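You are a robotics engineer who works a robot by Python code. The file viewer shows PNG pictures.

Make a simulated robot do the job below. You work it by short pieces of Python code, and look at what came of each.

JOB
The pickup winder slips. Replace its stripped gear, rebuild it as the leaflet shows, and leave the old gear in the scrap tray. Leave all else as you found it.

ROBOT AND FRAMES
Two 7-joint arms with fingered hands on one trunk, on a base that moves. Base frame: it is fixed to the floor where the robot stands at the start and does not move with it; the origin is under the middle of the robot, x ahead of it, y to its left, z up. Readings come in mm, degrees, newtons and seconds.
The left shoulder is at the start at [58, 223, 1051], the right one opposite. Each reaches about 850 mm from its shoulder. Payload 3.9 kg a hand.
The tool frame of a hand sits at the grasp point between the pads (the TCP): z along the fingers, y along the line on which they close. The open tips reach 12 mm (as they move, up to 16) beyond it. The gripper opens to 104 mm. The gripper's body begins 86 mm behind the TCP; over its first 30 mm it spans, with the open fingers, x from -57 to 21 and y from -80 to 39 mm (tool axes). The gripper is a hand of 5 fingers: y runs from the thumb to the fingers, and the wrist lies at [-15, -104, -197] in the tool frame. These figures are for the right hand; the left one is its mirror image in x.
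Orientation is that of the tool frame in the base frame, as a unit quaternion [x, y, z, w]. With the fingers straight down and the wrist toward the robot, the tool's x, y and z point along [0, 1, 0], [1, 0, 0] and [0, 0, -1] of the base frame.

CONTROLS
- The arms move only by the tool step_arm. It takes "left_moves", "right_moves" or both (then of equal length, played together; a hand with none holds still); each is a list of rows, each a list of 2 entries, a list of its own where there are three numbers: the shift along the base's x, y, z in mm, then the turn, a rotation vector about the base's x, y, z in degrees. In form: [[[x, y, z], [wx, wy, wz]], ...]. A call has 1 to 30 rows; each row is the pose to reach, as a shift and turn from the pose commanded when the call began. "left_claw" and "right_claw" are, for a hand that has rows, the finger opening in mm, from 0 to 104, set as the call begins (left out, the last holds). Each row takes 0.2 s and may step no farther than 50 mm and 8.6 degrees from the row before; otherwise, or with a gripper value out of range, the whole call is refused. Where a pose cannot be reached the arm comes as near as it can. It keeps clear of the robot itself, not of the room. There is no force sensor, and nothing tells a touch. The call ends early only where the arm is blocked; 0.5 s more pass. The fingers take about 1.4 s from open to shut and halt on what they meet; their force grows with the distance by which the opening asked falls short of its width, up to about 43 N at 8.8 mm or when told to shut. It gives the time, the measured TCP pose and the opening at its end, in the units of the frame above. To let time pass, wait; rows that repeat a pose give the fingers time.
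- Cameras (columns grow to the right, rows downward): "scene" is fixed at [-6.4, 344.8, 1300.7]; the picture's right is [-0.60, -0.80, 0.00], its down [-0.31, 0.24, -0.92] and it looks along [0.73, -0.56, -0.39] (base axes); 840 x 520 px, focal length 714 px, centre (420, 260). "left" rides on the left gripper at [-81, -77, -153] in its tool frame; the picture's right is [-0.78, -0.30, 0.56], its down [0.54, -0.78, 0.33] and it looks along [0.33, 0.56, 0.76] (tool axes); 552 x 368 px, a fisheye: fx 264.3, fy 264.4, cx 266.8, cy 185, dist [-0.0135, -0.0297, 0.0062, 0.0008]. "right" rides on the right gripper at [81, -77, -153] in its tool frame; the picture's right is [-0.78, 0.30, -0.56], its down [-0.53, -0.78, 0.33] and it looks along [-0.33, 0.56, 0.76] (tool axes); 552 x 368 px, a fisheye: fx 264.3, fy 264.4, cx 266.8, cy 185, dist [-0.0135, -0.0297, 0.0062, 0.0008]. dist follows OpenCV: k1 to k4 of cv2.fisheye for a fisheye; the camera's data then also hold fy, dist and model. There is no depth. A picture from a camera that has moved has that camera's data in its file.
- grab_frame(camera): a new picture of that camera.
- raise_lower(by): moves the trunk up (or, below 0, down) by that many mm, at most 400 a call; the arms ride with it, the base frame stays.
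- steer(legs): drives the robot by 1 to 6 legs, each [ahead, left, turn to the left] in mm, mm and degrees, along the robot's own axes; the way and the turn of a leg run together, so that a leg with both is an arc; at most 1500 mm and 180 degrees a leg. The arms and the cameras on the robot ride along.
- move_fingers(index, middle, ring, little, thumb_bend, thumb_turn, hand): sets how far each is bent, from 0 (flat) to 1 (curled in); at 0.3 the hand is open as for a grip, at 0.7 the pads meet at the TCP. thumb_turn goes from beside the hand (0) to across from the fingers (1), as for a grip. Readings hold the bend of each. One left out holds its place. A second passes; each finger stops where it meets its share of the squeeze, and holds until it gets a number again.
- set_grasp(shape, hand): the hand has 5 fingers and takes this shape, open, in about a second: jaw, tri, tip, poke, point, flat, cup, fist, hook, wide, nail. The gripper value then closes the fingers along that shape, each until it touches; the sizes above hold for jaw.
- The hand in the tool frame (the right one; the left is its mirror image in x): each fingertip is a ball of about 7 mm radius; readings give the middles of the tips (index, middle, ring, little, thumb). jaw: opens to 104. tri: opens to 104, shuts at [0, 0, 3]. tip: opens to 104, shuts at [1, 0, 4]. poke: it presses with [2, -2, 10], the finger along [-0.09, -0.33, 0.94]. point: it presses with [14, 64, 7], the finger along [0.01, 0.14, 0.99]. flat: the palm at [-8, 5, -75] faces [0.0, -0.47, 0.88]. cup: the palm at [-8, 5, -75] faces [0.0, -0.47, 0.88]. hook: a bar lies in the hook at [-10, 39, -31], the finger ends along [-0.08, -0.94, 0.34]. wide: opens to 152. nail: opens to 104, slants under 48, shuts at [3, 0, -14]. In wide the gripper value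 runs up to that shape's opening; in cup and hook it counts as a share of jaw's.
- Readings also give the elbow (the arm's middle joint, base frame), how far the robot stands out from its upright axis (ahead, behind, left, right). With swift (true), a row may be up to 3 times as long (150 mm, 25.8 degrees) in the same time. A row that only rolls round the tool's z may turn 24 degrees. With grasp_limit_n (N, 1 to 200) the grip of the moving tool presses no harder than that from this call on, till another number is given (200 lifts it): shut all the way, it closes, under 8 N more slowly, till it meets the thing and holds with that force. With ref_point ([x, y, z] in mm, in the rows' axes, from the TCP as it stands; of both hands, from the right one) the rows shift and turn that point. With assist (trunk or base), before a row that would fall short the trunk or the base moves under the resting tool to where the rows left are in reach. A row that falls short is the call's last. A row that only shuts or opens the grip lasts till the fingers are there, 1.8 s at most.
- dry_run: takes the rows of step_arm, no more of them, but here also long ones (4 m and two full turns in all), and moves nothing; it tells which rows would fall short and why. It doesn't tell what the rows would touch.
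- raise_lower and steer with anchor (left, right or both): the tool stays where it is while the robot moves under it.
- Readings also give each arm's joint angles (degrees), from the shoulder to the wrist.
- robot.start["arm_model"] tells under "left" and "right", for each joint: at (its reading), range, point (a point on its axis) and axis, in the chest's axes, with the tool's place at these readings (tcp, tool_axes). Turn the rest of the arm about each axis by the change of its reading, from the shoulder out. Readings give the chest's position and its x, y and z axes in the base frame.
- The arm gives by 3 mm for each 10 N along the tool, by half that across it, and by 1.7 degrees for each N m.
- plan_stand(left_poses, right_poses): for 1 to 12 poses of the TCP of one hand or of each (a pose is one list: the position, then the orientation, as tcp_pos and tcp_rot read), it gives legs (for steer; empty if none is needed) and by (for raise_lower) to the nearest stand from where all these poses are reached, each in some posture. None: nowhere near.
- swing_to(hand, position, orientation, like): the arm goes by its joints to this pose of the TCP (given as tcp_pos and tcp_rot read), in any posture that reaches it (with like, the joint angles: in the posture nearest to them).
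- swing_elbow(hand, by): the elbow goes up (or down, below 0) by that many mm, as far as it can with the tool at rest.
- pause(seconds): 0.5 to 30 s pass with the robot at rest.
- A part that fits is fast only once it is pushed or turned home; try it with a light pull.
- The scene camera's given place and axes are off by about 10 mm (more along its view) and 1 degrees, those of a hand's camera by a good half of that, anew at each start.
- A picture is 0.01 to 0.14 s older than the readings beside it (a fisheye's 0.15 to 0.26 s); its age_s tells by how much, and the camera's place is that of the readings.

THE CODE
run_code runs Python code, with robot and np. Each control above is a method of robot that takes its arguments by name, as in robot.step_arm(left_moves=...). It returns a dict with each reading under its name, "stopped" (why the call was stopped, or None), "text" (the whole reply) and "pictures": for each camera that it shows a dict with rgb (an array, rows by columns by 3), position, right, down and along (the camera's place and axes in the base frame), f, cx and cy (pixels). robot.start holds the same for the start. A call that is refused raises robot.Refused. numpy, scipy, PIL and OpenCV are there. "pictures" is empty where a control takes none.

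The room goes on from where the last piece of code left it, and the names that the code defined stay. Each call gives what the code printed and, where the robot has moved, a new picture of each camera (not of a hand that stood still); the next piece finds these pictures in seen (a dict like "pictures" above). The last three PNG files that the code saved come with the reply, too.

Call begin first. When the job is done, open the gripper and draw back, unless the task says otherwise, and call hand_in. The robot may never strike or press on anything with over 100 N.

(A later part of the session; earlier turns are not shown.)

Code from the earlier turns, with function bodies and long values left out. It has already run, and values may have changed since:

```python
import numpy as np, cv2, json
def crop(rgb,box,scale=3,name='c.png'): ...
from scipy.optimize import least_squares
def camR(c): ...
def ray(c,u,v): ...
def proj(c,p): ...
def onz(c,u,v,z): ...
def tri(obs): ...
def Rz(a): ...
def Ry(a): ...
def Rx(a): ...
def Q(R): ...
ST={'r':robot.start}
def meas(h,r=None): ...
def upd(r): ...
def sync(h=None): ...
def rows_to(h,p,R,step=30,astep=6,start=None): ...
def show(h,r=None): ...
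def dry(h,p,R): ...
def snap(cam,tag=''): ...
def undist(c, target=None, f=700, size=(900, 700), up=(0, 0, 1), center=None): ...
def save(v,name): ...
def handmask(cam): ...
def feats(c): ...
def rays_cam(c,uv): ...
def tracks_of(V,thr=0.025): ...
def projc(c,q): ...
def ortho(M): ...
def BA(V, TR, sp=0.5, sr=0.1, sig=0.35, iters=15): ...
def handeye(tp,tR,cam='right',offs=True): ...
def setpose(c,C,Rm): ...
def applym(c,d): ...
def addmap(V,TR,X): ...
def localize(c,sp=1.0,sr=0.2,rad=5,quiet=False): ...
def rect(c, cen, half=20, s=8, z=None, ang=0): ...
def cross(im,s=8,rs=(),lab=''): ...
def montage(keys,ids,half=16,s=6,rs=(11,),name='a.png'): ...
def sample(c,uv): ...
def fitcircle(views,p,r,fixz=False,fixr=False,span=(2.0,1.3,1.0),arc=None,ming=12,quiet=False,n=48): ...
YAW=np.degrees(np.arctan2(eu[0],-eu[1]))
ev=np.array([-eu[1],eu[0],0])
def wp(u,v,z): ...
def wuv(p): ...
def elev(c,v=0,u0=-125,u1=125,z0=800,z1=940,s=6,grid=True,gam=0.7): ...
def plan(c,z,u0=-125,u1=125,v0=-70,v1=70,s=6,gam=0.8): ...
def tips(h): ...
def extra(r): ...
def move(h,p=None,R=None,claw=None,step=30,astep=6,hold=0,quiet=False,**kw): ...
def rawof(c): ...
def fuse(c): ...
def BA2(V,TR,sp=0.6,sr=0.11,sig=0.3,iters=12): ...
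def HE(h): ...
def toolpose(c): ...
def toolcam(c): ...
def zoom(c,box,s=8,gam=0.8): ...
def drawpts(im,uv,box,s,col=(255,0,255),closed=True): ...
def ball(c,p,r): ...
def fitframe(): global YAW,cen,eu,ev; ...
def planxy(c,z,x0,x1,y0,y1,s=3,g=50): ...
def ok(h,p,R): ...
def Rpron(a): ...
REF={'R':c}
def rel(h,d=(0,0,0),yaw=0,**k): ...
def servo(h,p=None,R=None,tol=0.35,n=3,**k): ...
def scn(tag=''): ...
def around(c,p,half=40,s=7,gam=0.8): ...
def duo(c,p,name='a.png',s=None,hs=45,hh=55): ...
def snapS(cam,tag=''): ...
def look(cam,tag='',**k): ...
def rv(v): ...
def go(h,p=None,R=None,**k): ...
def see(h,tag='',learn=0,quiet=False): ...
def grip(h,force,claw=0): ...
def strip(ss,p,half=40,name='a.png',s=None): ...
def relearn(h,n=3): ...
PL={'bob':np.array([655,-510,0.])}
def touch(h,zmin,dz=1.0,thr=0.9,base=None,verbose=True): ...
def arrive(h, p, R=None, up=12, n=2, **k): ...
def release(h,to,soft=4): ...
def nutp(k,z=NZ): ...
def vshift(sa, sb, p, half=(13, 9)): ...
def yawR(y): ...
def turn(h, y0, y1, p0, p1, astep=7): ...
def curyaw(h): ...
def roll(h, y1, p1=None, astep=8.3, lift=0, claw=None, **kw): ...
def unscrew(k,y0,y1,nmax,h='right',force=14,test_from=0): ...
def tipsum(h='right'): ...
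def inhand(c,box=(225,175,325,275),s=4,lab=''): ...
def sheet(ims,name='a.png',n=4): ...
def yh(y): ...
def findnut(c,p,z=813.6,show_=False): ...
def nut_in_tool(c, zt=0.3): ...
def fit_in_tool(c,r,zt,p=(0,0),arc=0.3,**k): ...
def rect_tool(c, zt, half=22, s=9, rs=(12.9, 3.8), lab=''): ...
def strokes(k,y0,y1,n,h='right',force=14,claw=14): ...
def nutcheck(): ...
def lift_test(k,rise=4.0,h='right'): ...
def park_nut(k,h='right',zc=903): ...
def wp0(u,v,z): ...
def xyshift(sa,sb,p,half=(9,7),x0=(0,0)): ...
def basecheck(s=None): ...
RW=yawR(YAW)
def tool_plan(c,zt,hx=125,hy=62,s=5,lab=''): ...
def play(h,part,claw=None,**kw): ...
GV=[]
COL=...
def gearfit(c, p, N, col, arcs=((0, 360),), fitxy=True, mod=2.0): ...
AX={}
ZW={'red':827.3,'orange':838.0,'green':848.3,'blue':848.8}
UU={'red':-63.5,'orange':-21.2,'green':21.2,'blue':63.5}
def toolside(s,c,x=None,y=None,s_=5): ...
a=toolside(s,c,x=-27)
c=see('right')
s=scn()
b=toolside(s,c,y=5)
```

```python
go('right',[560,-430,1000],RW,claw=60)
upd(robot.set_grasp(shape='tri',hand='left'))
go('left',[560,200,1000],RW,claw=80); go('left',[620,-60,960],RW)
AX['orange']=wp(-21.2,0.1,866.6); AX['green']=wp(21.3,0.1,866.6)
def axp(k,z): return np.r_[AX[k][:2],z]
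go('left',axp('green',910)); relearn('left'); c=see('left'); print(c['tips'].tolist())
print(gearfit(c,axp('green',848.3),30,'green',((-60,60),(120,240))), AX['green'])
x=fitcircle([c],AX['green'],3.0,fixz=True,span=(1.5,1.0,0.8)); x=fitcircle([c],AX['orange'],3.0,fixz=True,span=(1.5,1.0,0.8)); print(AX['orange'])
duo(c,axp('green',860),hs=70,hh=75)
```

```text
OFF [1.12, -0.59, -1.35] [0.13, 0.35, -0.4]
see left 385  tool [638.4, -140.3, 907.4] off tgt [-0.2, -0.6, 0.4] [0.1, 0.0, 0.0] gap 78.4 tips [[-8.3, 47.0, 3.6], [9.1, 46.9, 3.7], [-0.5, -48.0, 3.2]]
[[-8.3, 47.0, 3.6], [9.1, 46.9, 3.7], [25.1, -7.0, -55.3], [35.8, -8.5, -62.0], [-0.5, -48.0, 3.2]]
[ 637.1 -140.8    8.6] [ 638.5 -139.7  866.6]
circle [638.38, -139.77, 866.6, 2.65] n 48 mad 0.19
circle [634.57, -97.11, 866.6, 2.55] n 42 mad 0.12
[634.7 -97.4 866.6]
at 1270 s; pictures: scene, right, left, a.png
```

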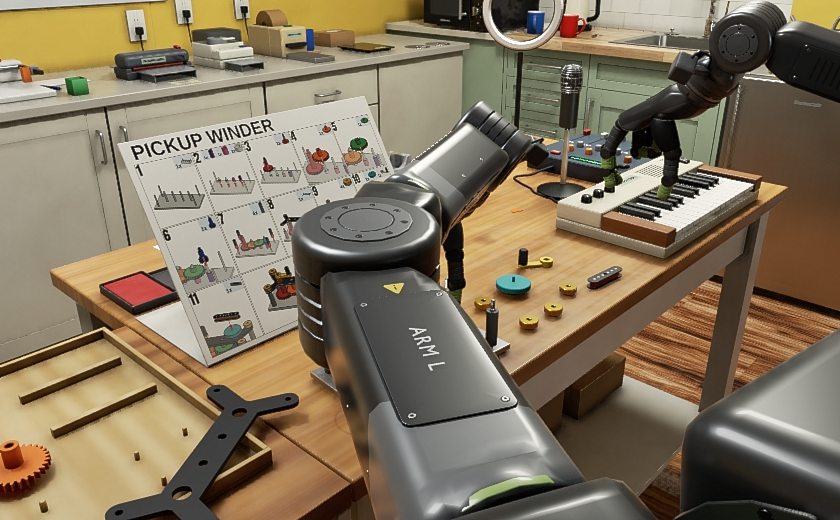

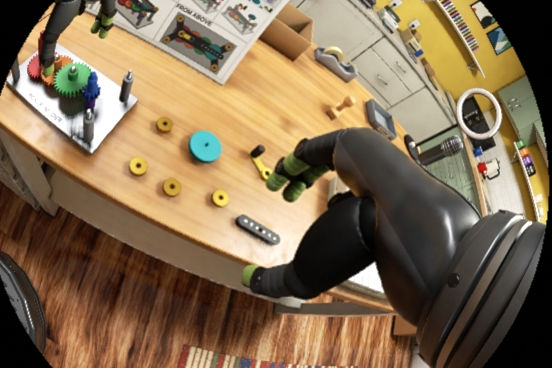

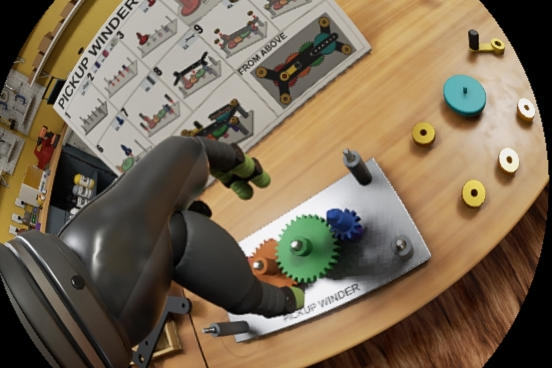

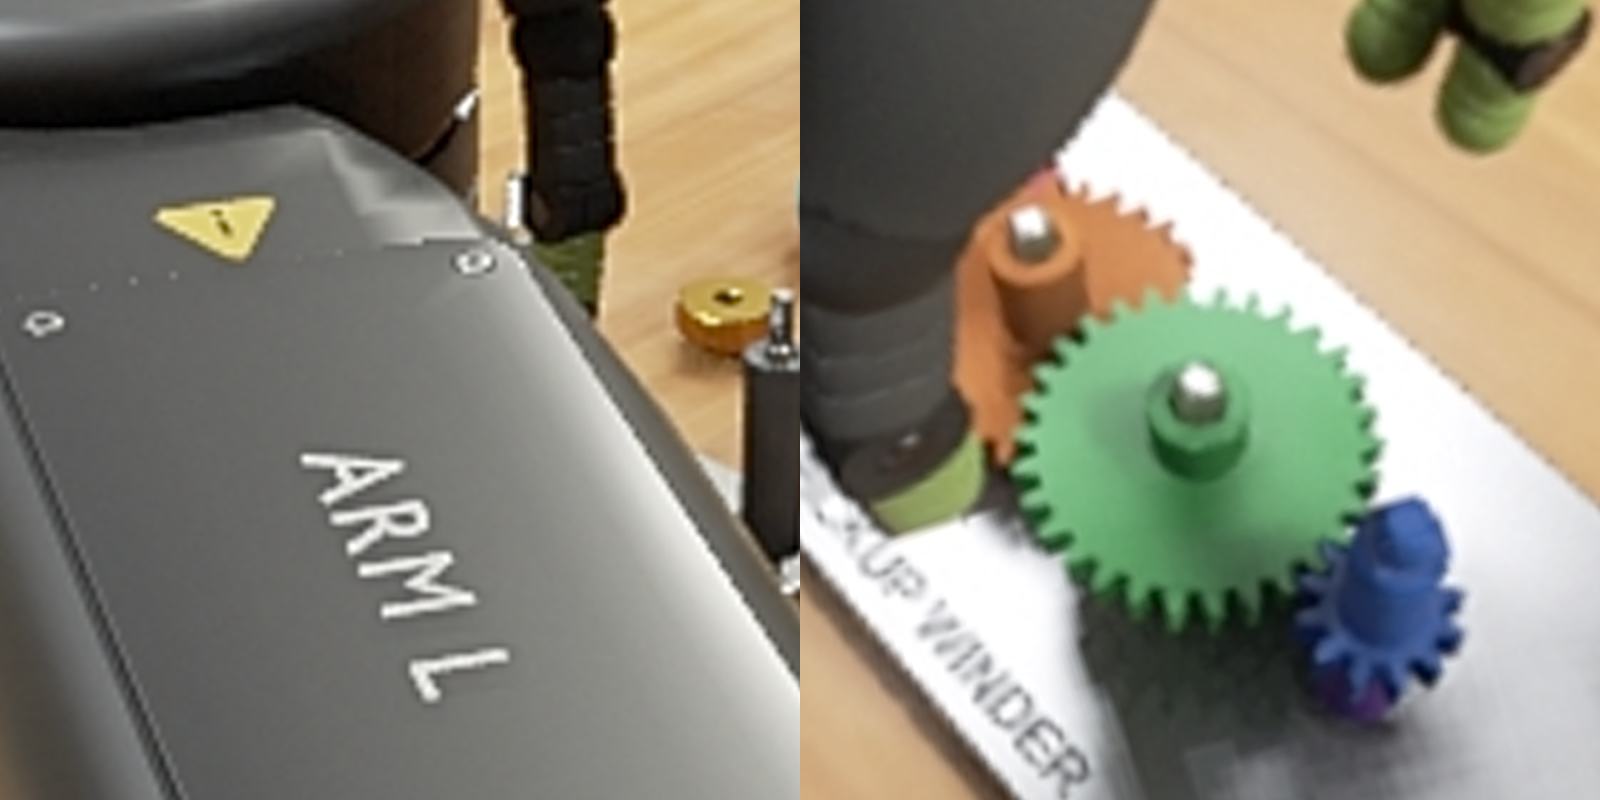

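```python
print(ST['r']['left_elbow'])
r=upd(robot.swing_elbow(hand='left',by=-130)); print(r['left_elbow'],extra(r)); show('left')
def campose(h,C,az,el=0,roll_=0):
    a=np.array([np.cos(np.radians(el))*np.cos(np.radians(az)),np.cos(np.radians(el))*np.sin(np.radians(az)),np.sin(np.radians(el))])
    rt=np.cross(a,[0,0,1.]); rt/=np.linalg.norm(rt); dn=np.cross(a,rt)
    Rc=np.array([rt,dn,a]).T@Rz(roll_); t,Rn=HE(h); R=Rc@Rn.T; return np.array(C,float)-R@t,R
OBS=campose('right',[465,-235,895],-17,4,-12); print(OBS[0],'wrist',OBS[0]+OBS[1]@[-15,-104,-197])
print(ok('right',OBS[0]+[0,-60,80],OBS[1]),'|',ok('right',*OBS))
c=see('left')
```

```text
[362.8, 117.8, 1088.6]
[346.3, 91.3, 1013.2] left hand out of reach, approached as far as the arm can: row 1
left tcp [ 638.  -140.5  906.4] err [ 0.6 -1.4 -2. ] rot err [0.2 0.2 0.5] gap 78.4 J [ 85 -21 -48  45  15 -89  53]
[ 643.9 -299.5  879.9] wrist [ 423.6 -330.8  862. ]
every row is in reach | every row is in reach
see left 387  tool [638.3, -140.1, 907.3] off tgt [-0.2, -0.3, 0.3] [0.1, 0.0, 0.0] gap 78.4 tips [[-8.3, 47.0, 3.6], [9.1, 46.9, 3.7], [-0.5, -48.0, 3.2]]
at 1272 s; pictures: scene
```

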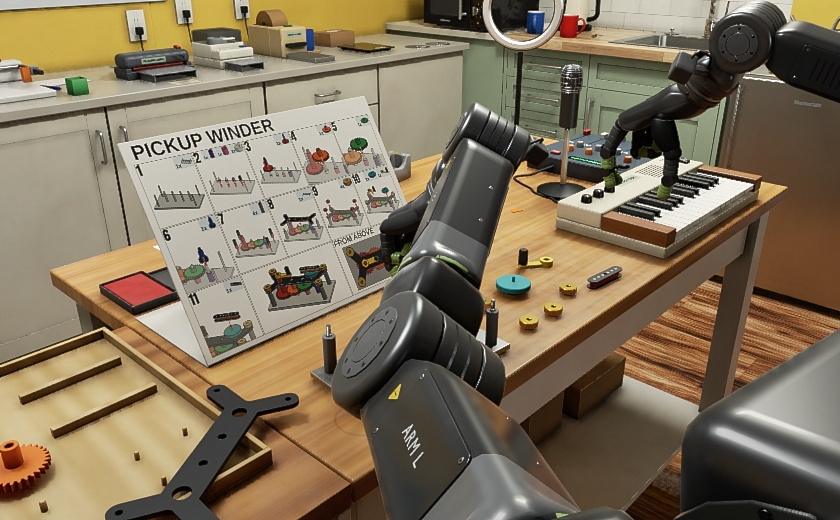

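```python
r=upd(robot.swing_elbow(hand='left',by=70)); print(r['left_elbow'],extra(r)); c=see('left')
go('right',OBS[0]+[-30,-70,100],OBS[1],claw=20)
go('right',OBS[0]+[0,-10,30]); go('right',OBS[0],step=10); o=see('right'); print(ST['r']['right_elbow'],[np.round(o['P']+o['R']@t,0).tolist() for t in o['tips']])
def obsview(o,p,name=None,f=1500,size=(900,700)):
    im=undist(o,p,f=f,size=size)['rgb']; im=(255*(im/255.)**0.7).astype(np.uint8)
    if name: save(im,name)
    return im
obsview(o,wp(0,0,850),'a.png',f=1300,size=(1200,700));
```

```text
[361.0, 118.7, 1081.9] 
see left 388  tool [638.5, -140.2, 907.3] off tgt [-0.1, -0.5, 0.3] [0.0, 0.0, 0.1] gap 78.4 tips [[-8.3, 47.0, 3.6], [9.1, 46.9, 3.7], [-0.5, -48.0, 3.2]]
see right 389  tool [643.5, -299.5, 881.6] off tgt [-0.5, 0.1, 1.8] [0.0, 0.2, -0.3] gap 20.1 tips [[7.4, 16.5, 4.1], [-9.1, 16.7, 4.3], [0.0, -18.6, 2.3]]
[208.5, -501.4, 991.9] [[654.0, -296.0, 897.0], [655.0, -312.0, 891.0], [593.0, -334.0, 888.0], [587.0, -345.0, 887.0], [637.0, -294.0, 865.0]]
at 1281 s; pictures: scene, right, a.png
```

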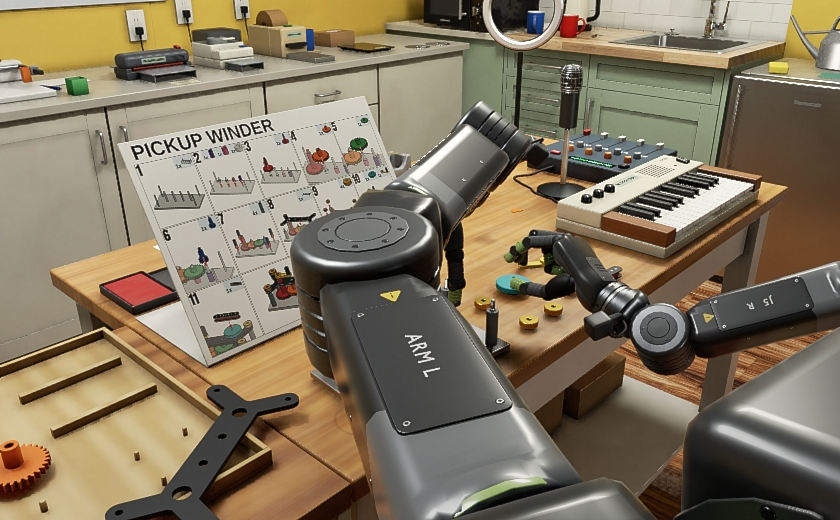

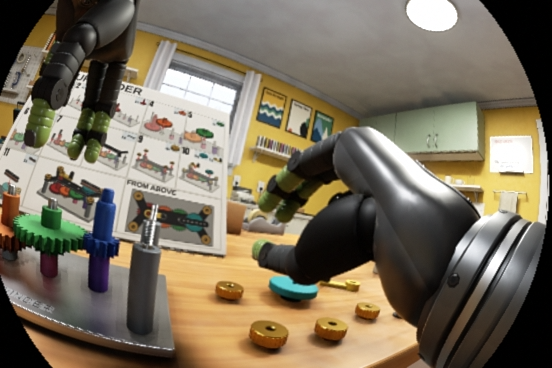

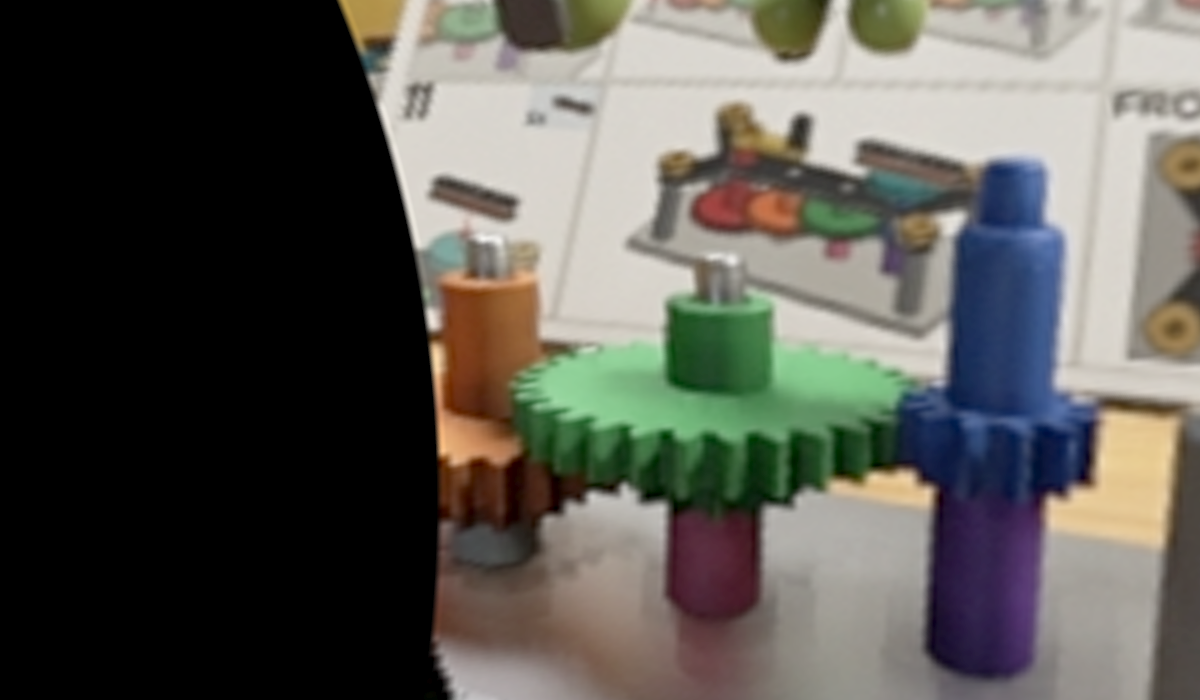

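```python
OBS=campose('right',[445,-238,890],-11,4,-12); go('right',*OBS,step=8); o=see('right',quiet=True)
def both(c,p,name='a.png',lab=''):
    o=see('right',quiet=True); a=obsview(o,p,f=1500,size=(900,700))
    b=undist(c,p,f=1200,size=(700,700))['rgb']; b=(255*(b/255.)**0.8).astype(np.uint8)
    if name: save(np.hstack([a,b]),name)
    return o,a,b
c=arrive('left',axp('green',845.5),RW,up=26)
go('left',claw=68); go('left',claw=52,grasp_limit_n=20); c=see('left','green gripped'); REF['green']=c
print(gearfit(c,axp('green',848.3),30,'green',((40,150),(215,330))))
o,a,b=both(c,axp('green',850),'a.png')
rel('left',[0,0,4],step=1); c=see('left'); both(c,axp('green',850),'b.png');
```

```text
see left 393  tool [638.2, -139.8, 845.4] off tgt [-0.3, -0.0, -0.1] [0.1, 0.1, 0.0] gap 78.4 tips [[-8.3, 47.0, 3.6], [9.1, 46.9, 3.7], [-0.5, -48.0, 3.2]]
see left 394 green gripped tool [638.4, -139.2, 845.4] off tgt [-0.2, 0.5, -0.1] [0.1, 0.1, 0.1] gap 54.6 tips [[-7.5, 36.1, 3.2], [9.2, 35.9, 3.7], [-0.4, -35.8, 3.0]]
[ 637.1 -142.3   11.9]
see left 396  tool [638.2, -138.9, 849.0] off tgt [-0.4, 0.8, -0.5] [0.1, 0.0, 0.0] gap 54.9 tips [[-8.7, 35.3, 4.0], [9.9, 36.2, 3.5], [0.8, -35.6, 3.4]]
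at 1293 s; pictures: scene, right, left, a.png, b.png
```

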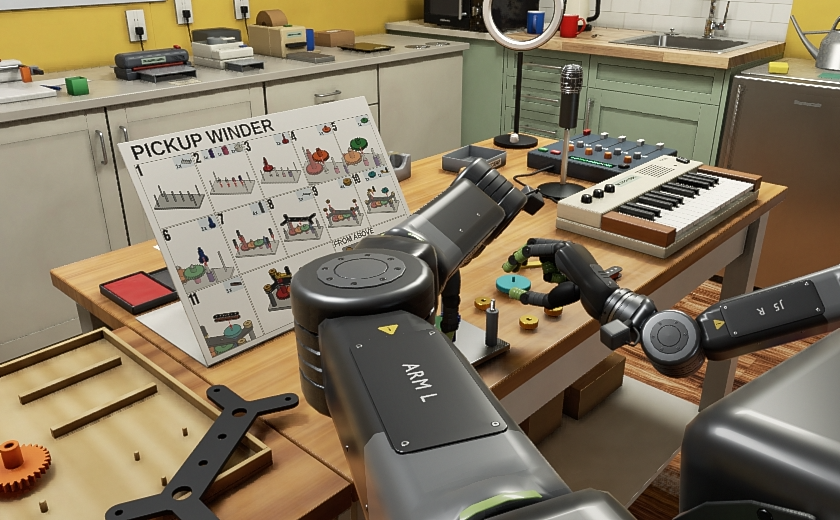

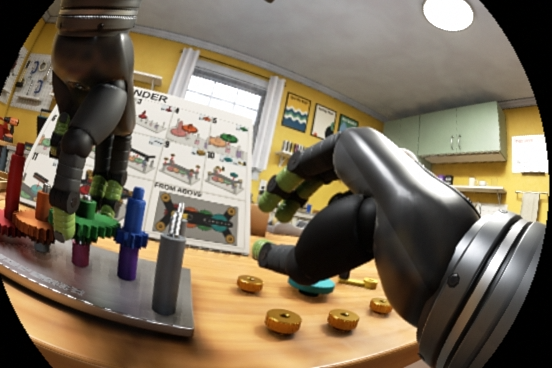

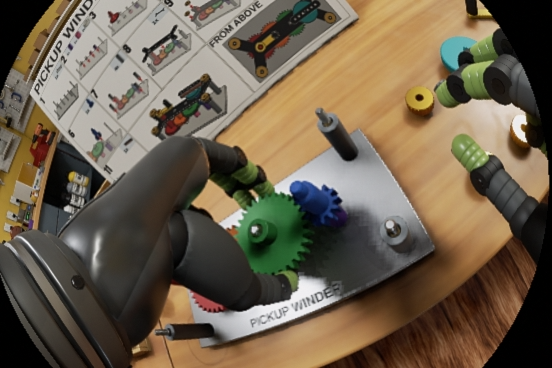

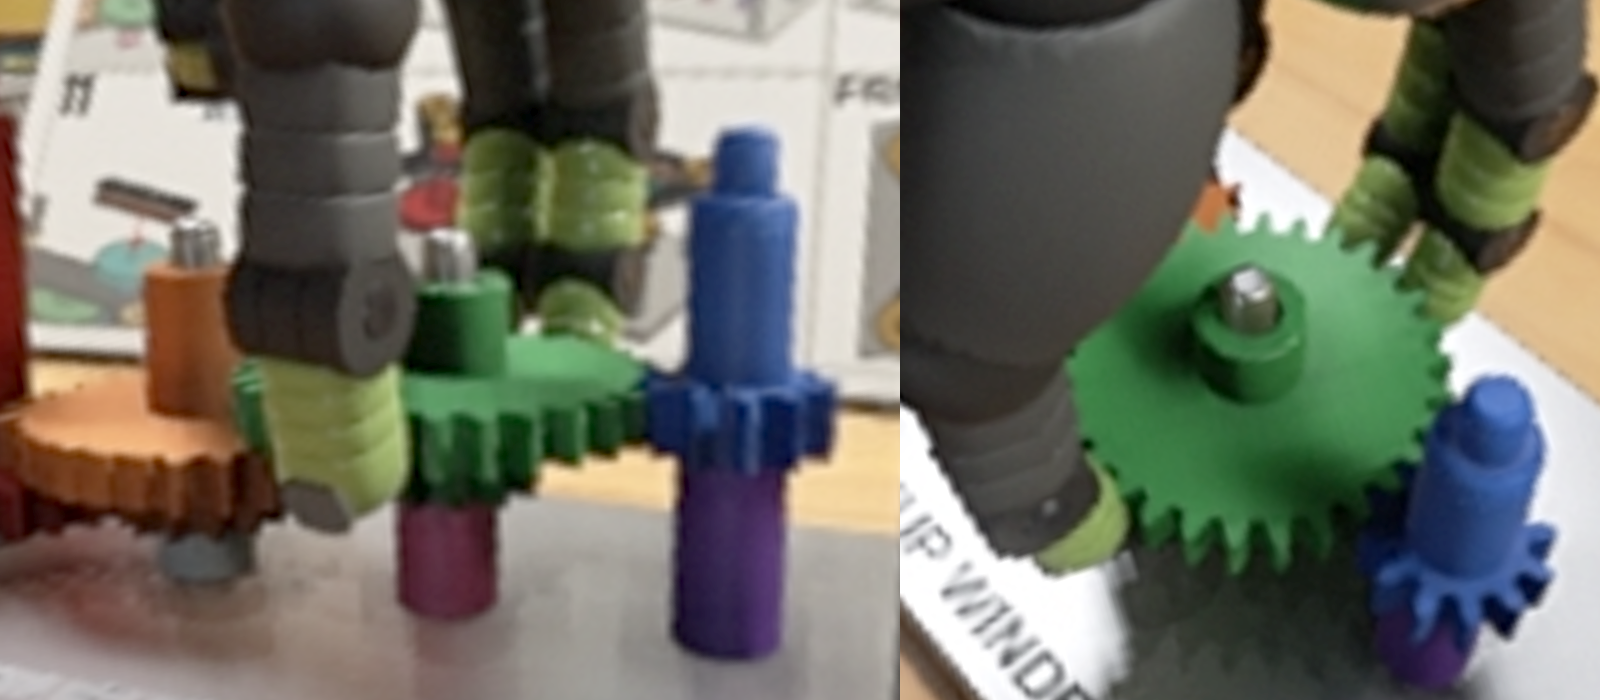

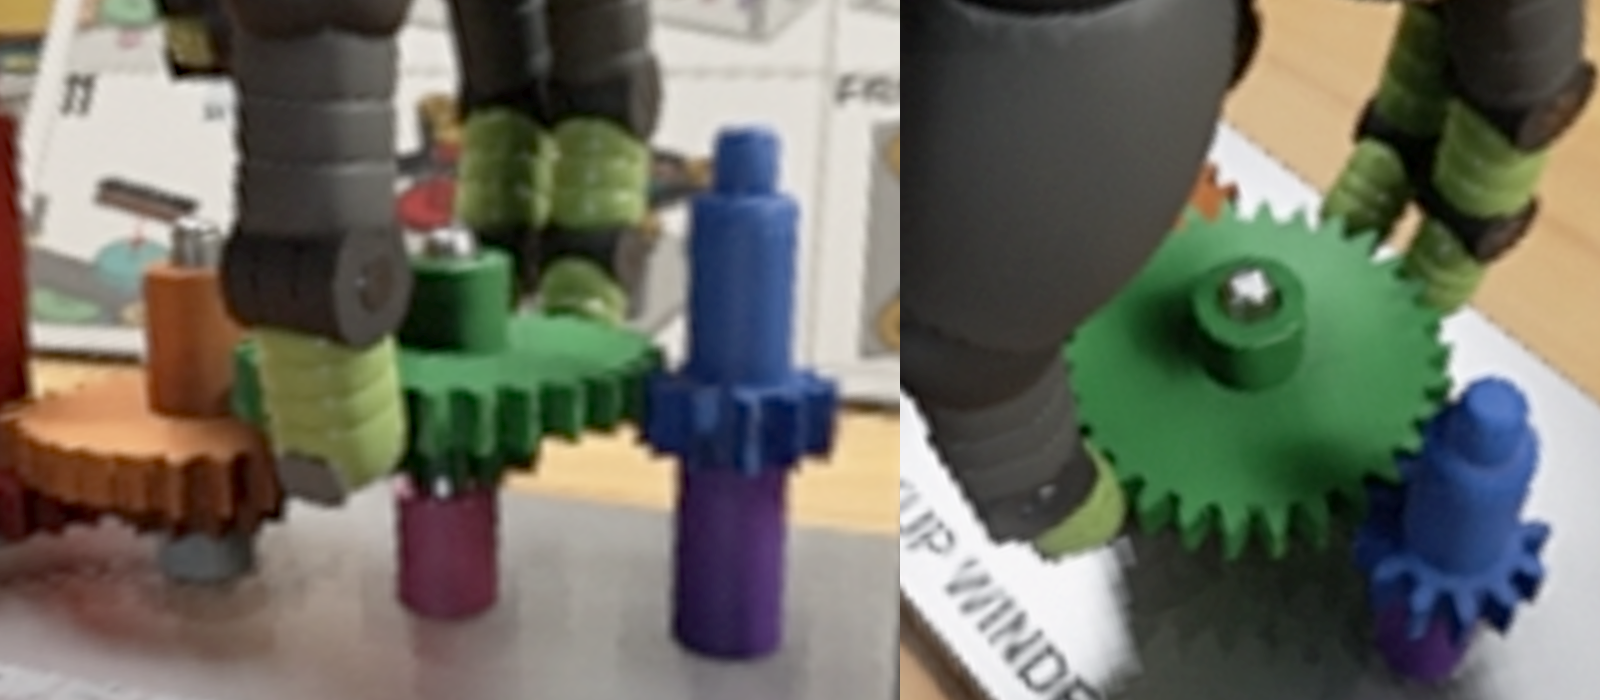

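```python
def gear_tool(c,col,zt=-2.8,arcs=None):
    tc=nut_in_tool(c)   # mirrored tool frame: x, -y, -z
    arcs=arcs or (((150,235),(100,150)) if c['cam']=='left' else ((-55,80),))
    return gearfit(tc,np.array([0,0,-zt]),30,col,arcs)
def gear_rect(c,zt=-2.8,lab=''): return rect_tool(c,zt,42,5.2,(32,8),lab)
ims=[gear_rect(REF['green']),gear_rect(c)]
rel('left',[0,-0.4,10],step=2); c=see('left'); ims.append(gear_rect(c))
rel('left',[0,0,32],step=3); c=see('left'); ims.append(gear_rect(c)); both(c,axp('green',870),'b.png')
rel('left',[0,0,35],step=7); c=see('left'); ims.append(gear_rect(c))
PL['green']=np.array([640,400,0.])
go('left',[640,130,926],step=15); c=see('left'); ims.append(gear_rect(c))
go('left',PL['green']+[0,0,890],step=15); go('left',PL['green']+[0,0,832],step=8); c=see('left',learn=0.6); ims.append(gear_rect(c))
sheet(ims)
```

```text
see left 398  tool [638.3, -140.1, 858.8] off tgt [-0.2, -0.0, -0.7] [0.1, 0.1, 0.1] gap 54.7 tips [[-8.7, 36.1, 4.3], [10.6, 35.8, 3.7], [-0.4, -34.5, 3.0]]
see left 399  tool [638.3, -140.4, 891.7] off tgt [-0.3, -0.3, 0.2] [0.1, 0.0, 0.0] gap 54.7 tips [[-8.7, 36.1, 4.3], [9.4, 35.2, 4.2], [-0.4, -34.5, 3.0]]
see left 401  tool [638.0, -140.3, 926.6] off tgt [-0.6, -0.1, 0.1] [0.1, 0.1, 0.1] gap 54.7 tips [[-8.7, 36.1, 4.3], [9.4, 35.2, 4.2], [-0.4, -34.5, 3.0]]
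see left 402  tool [638.7, 129.5, 925.4] off tgt [-1.3, -0.5, -0.6] [0.0, 0.1, 0.0] gap 54.7 tips [[-8.7, 36.1, 4.3], [9.4, 35.2, 4.2], [-0.2, -35.3, 2.0]]
see left 403  tool [639.8, 398.8, 832.3] off tgt [-0.2, -1.2, 0.3] [-0.0, 0.1, 0.0] gap 54.5 tips [[-9.0, 35.5, 3.8], [9.6, 35.0, 3.7], [-1.1, -34.0, 3.0]]
at 1312 s; pictures: scene, left, b.png, a.png
```

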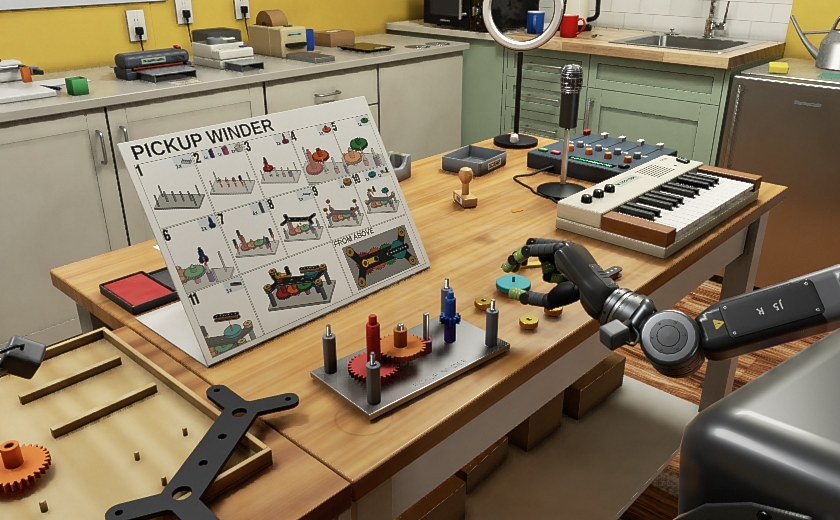

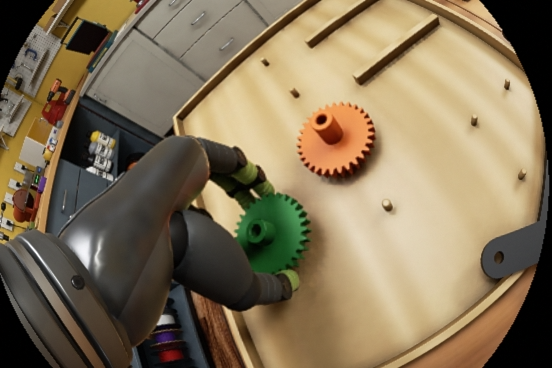

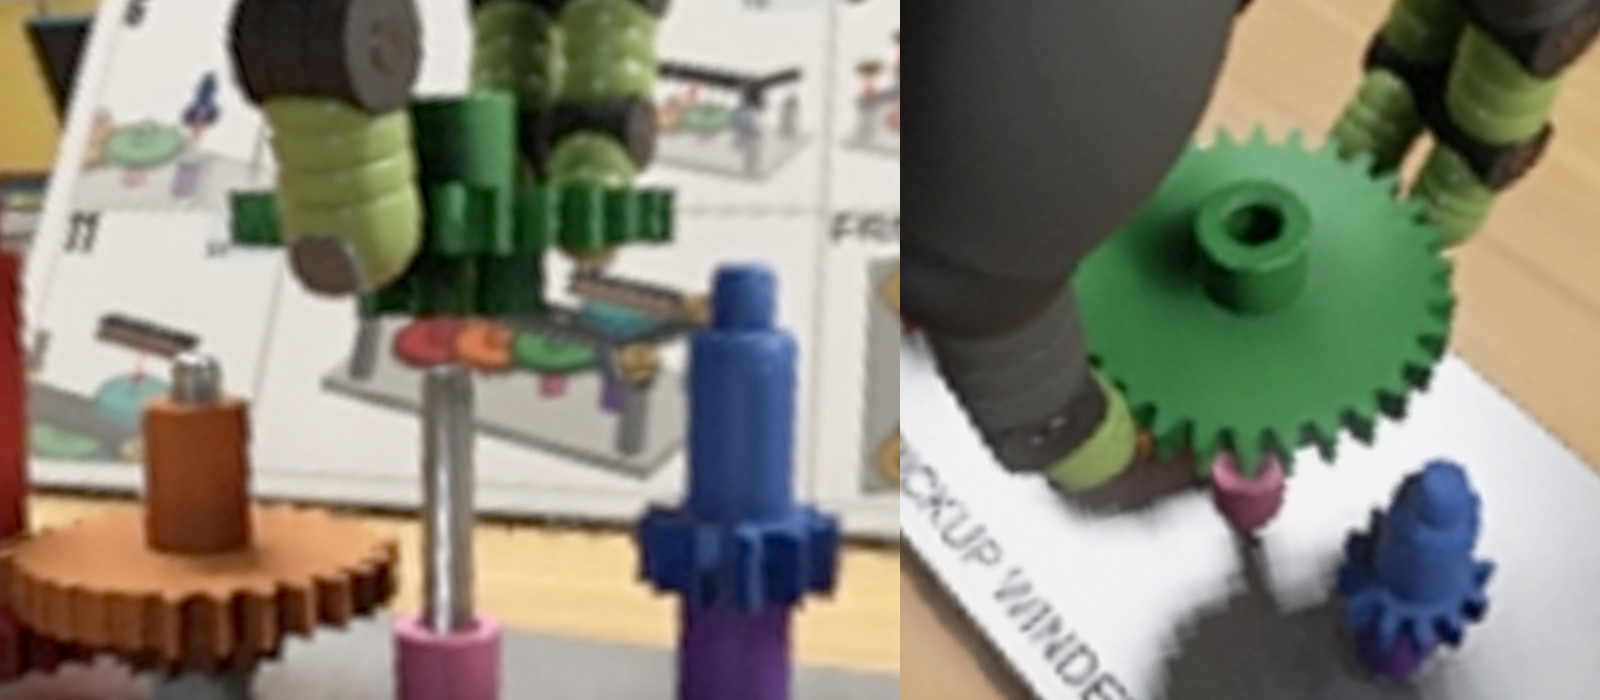

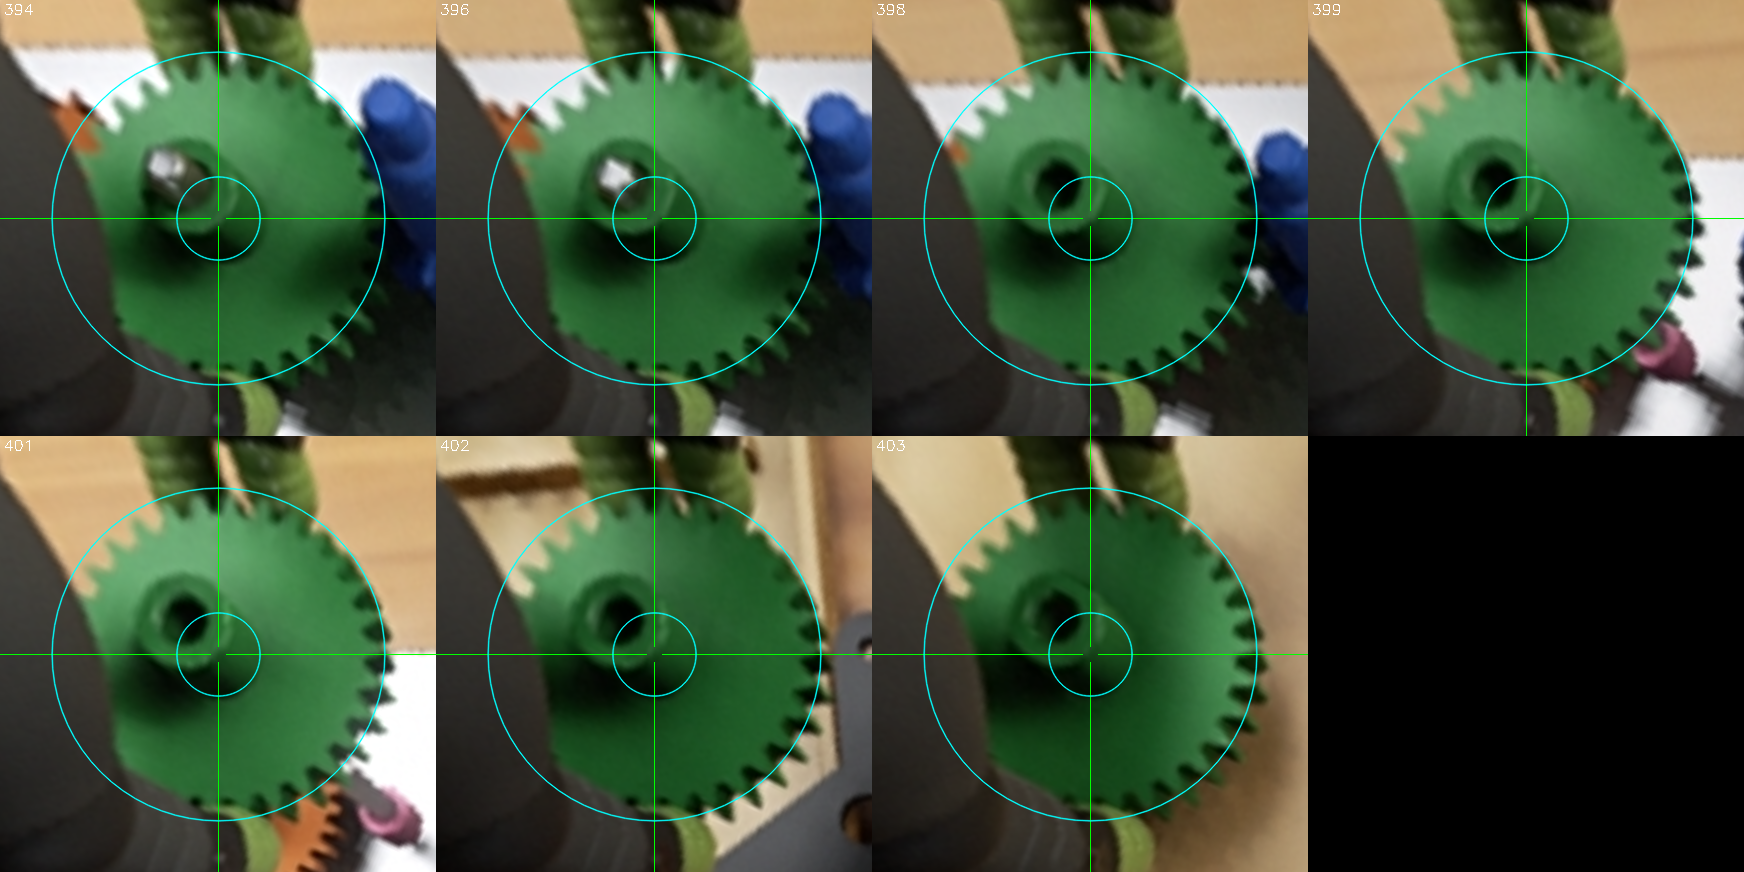

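```python
go('left',PL['green']+[0,0,827],step=2); c=touch('left',821); REF['green_tab_grip']=c; zt=c['P'][2]
go('left',PL['green']+[0,0,zt-0.2]); go('left',claw=78); go('left',PL['green']+[0,0,850],step=6); c=see('left','green down'); REF['green_tab']=c
ims=[gear_rect(REF['green_tab_grip']),cross(rect(c,PL['green']+[0,0,zt+2.8],42,5.2,ang=YAW),5.2,(32,8))]
go('left',PL['green']+[0,0,885],step=12)
SV=[]
for p,y in (([691,327,885],YAW),([720,380,885],YAW),([680,350,880],40),([690,340,880],-30)):
    go('left',p,yawR(y)); SV.append(see('left',quiet=True))
s=scn()
x=fitcircle(SV,[689,327,848],4.5,span=(3,2,1.2,0.8)); x=fitcircle(SV,x[:3],8.2,span=(1.5,1,0.8)); SP=x[:3].copy()
x=fitcircle(SV,[641,399,838],4.5,span=(3,2,1.2,0.8)); x=fitcircle(SV,x[:3],8.2,span=(1.5,1,0.8)); GP=x[:3].copy()
ims+=[cross(rect(SV[1],SP-[0,0,21.5],42,5.2,ang=YAW),5.2,(32,8)),cross(rect(SV[1],SP,42,5.2,ang=YAW),5.2,(4.5,8))]
sheet(ims); save(zoom(s,(0,425,80,510),10),'b.png')
```

```text
touch [(826.0, 826.4, 0.5), (825.0, 825.0, 0.1), (824.0, 824.7, 0.8), (823.0, 822.7, -0.2), (822.0, 822.2, 0.3), (821.0, 821.6, 0.7)]
see left 411 green down tool [639.6, 399.6, 849.7] off tgt [-0.4, -0.4, -0.3] [-0.0, 0.0, 0.0] gap 77.6 tips [[-8.5, 46.6, 4.3], [8.2, 46.0, 4.2], [-0.7, -47.4, 2.8]]
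circle [689.55, 325.92, 850.05, 5.56] n 92 mad 0.28
circle [692.5, 328.05, 846.86, 8.16] n 161 mad 0.18
circle [639.91, 400.89, 834.7, 4.38] n 144 mad 0.2
circle [640.14, 400.85, 834.65, 8.46] n 98 mad 0.16
at 1334 s; pictures: scene, left, a.png, b.png
```

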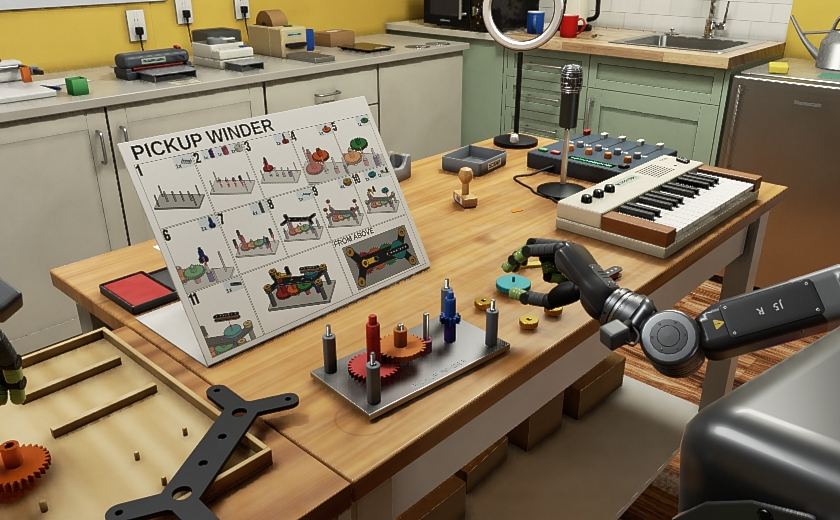

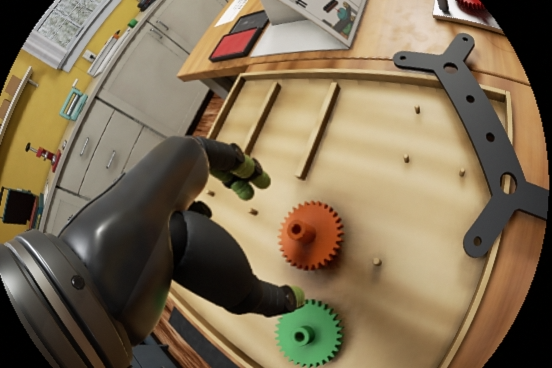

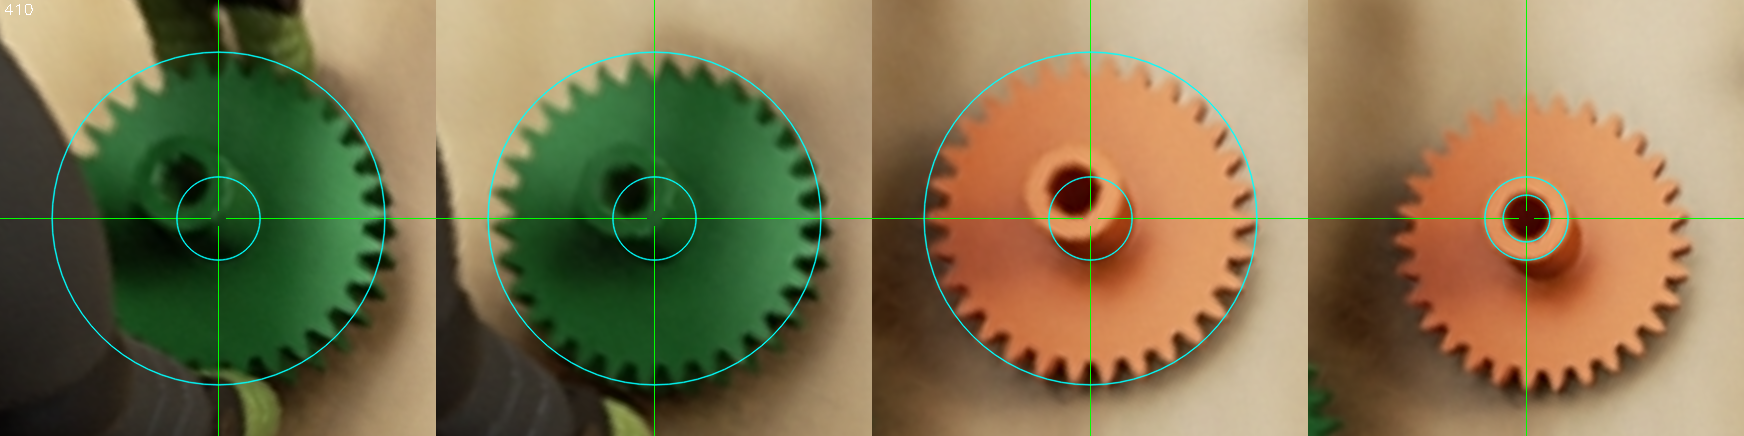

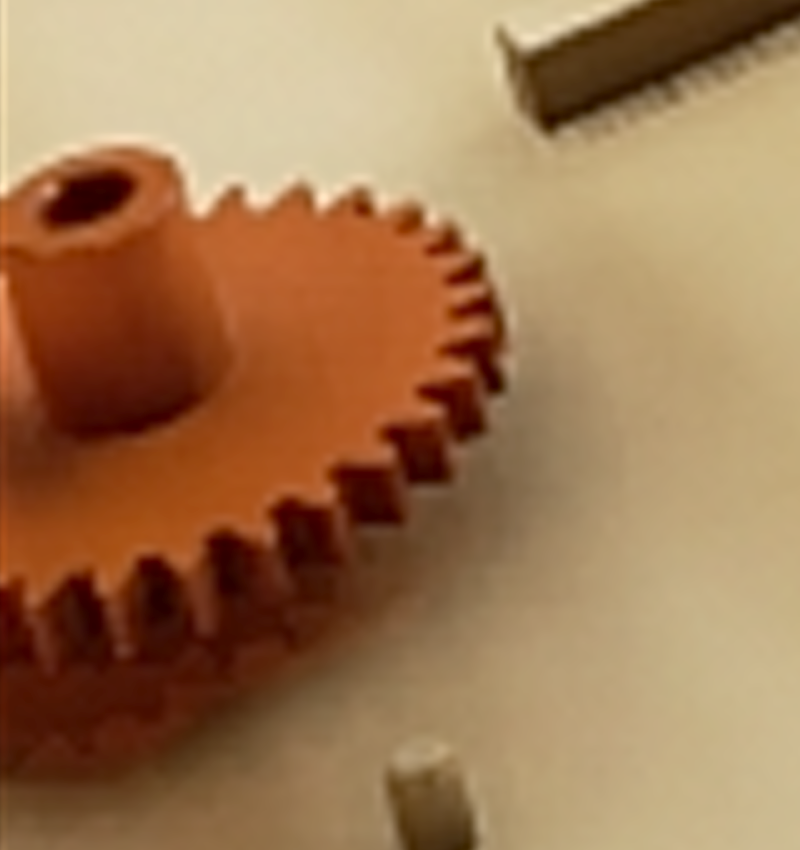

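```python
go('left',[680,320,930],RW)
upd(robot.set_grasp(shape='jaw',hand='left')); go('left',claw=76)
ex_=np.array([-np.sin(np.radians(YAW)),np.cos(np.radians(YAW)),0])   # tool x in the world
go('left',axp('orange',930)); c=see('left',learn=0.6)
po=axp('orange',835.4)-1.0*ex_+1.0*ev
go('left',po+[0,0,35],step=8); c=see('left',learn=0.6); both(c,axp('orange',860),'a.png')
go('left',po+[0,0,12],step=4); c=see('left'); both(c,axp('orange',860),'b.png'); print(c['tips'].tolist())
```

```text
see left 417  tool [634.5, -98.0, 929.2] off tgt [-0.2, -0.6, -0.8] [-0.2, -0.1, -0.1] gap 78.6 tips [[-6.0, 44.8, 3.8], [11.1, 45.0, 4.5], [0.4, -45.4, 2.5]]
see left 418  tool [635.6, -97.9, 870.6] off tgt [-0.2, 0.4, 0.2] [-0.2, -0.1, -0.1] gap 78.6 tips [[-6.0, 44.8, 3.8], [11.1, 45.0, 4.5], [0.4, -45.4, 2.5]]
see left 420  tool [636.0, -97.9, 848.2] off tgt [0.2, 0.4, 0.8] [-0.2, -0.1, -0.1] gap 78.6 tips [[-6.0, 44.8, 3.8], [11.1, 45.0, 4.5], [0.4, -45.4, 2.5]]
[[-6.0, 44.8, 3.8], [11.1, 45.0, 4.5], [28.5, 47.0, -0.1], [43.2, 47.4, -13.3], [0.4, -45.4, 2.5]]
at 1348 s; pictures: scene, left, a.png, b.png
```

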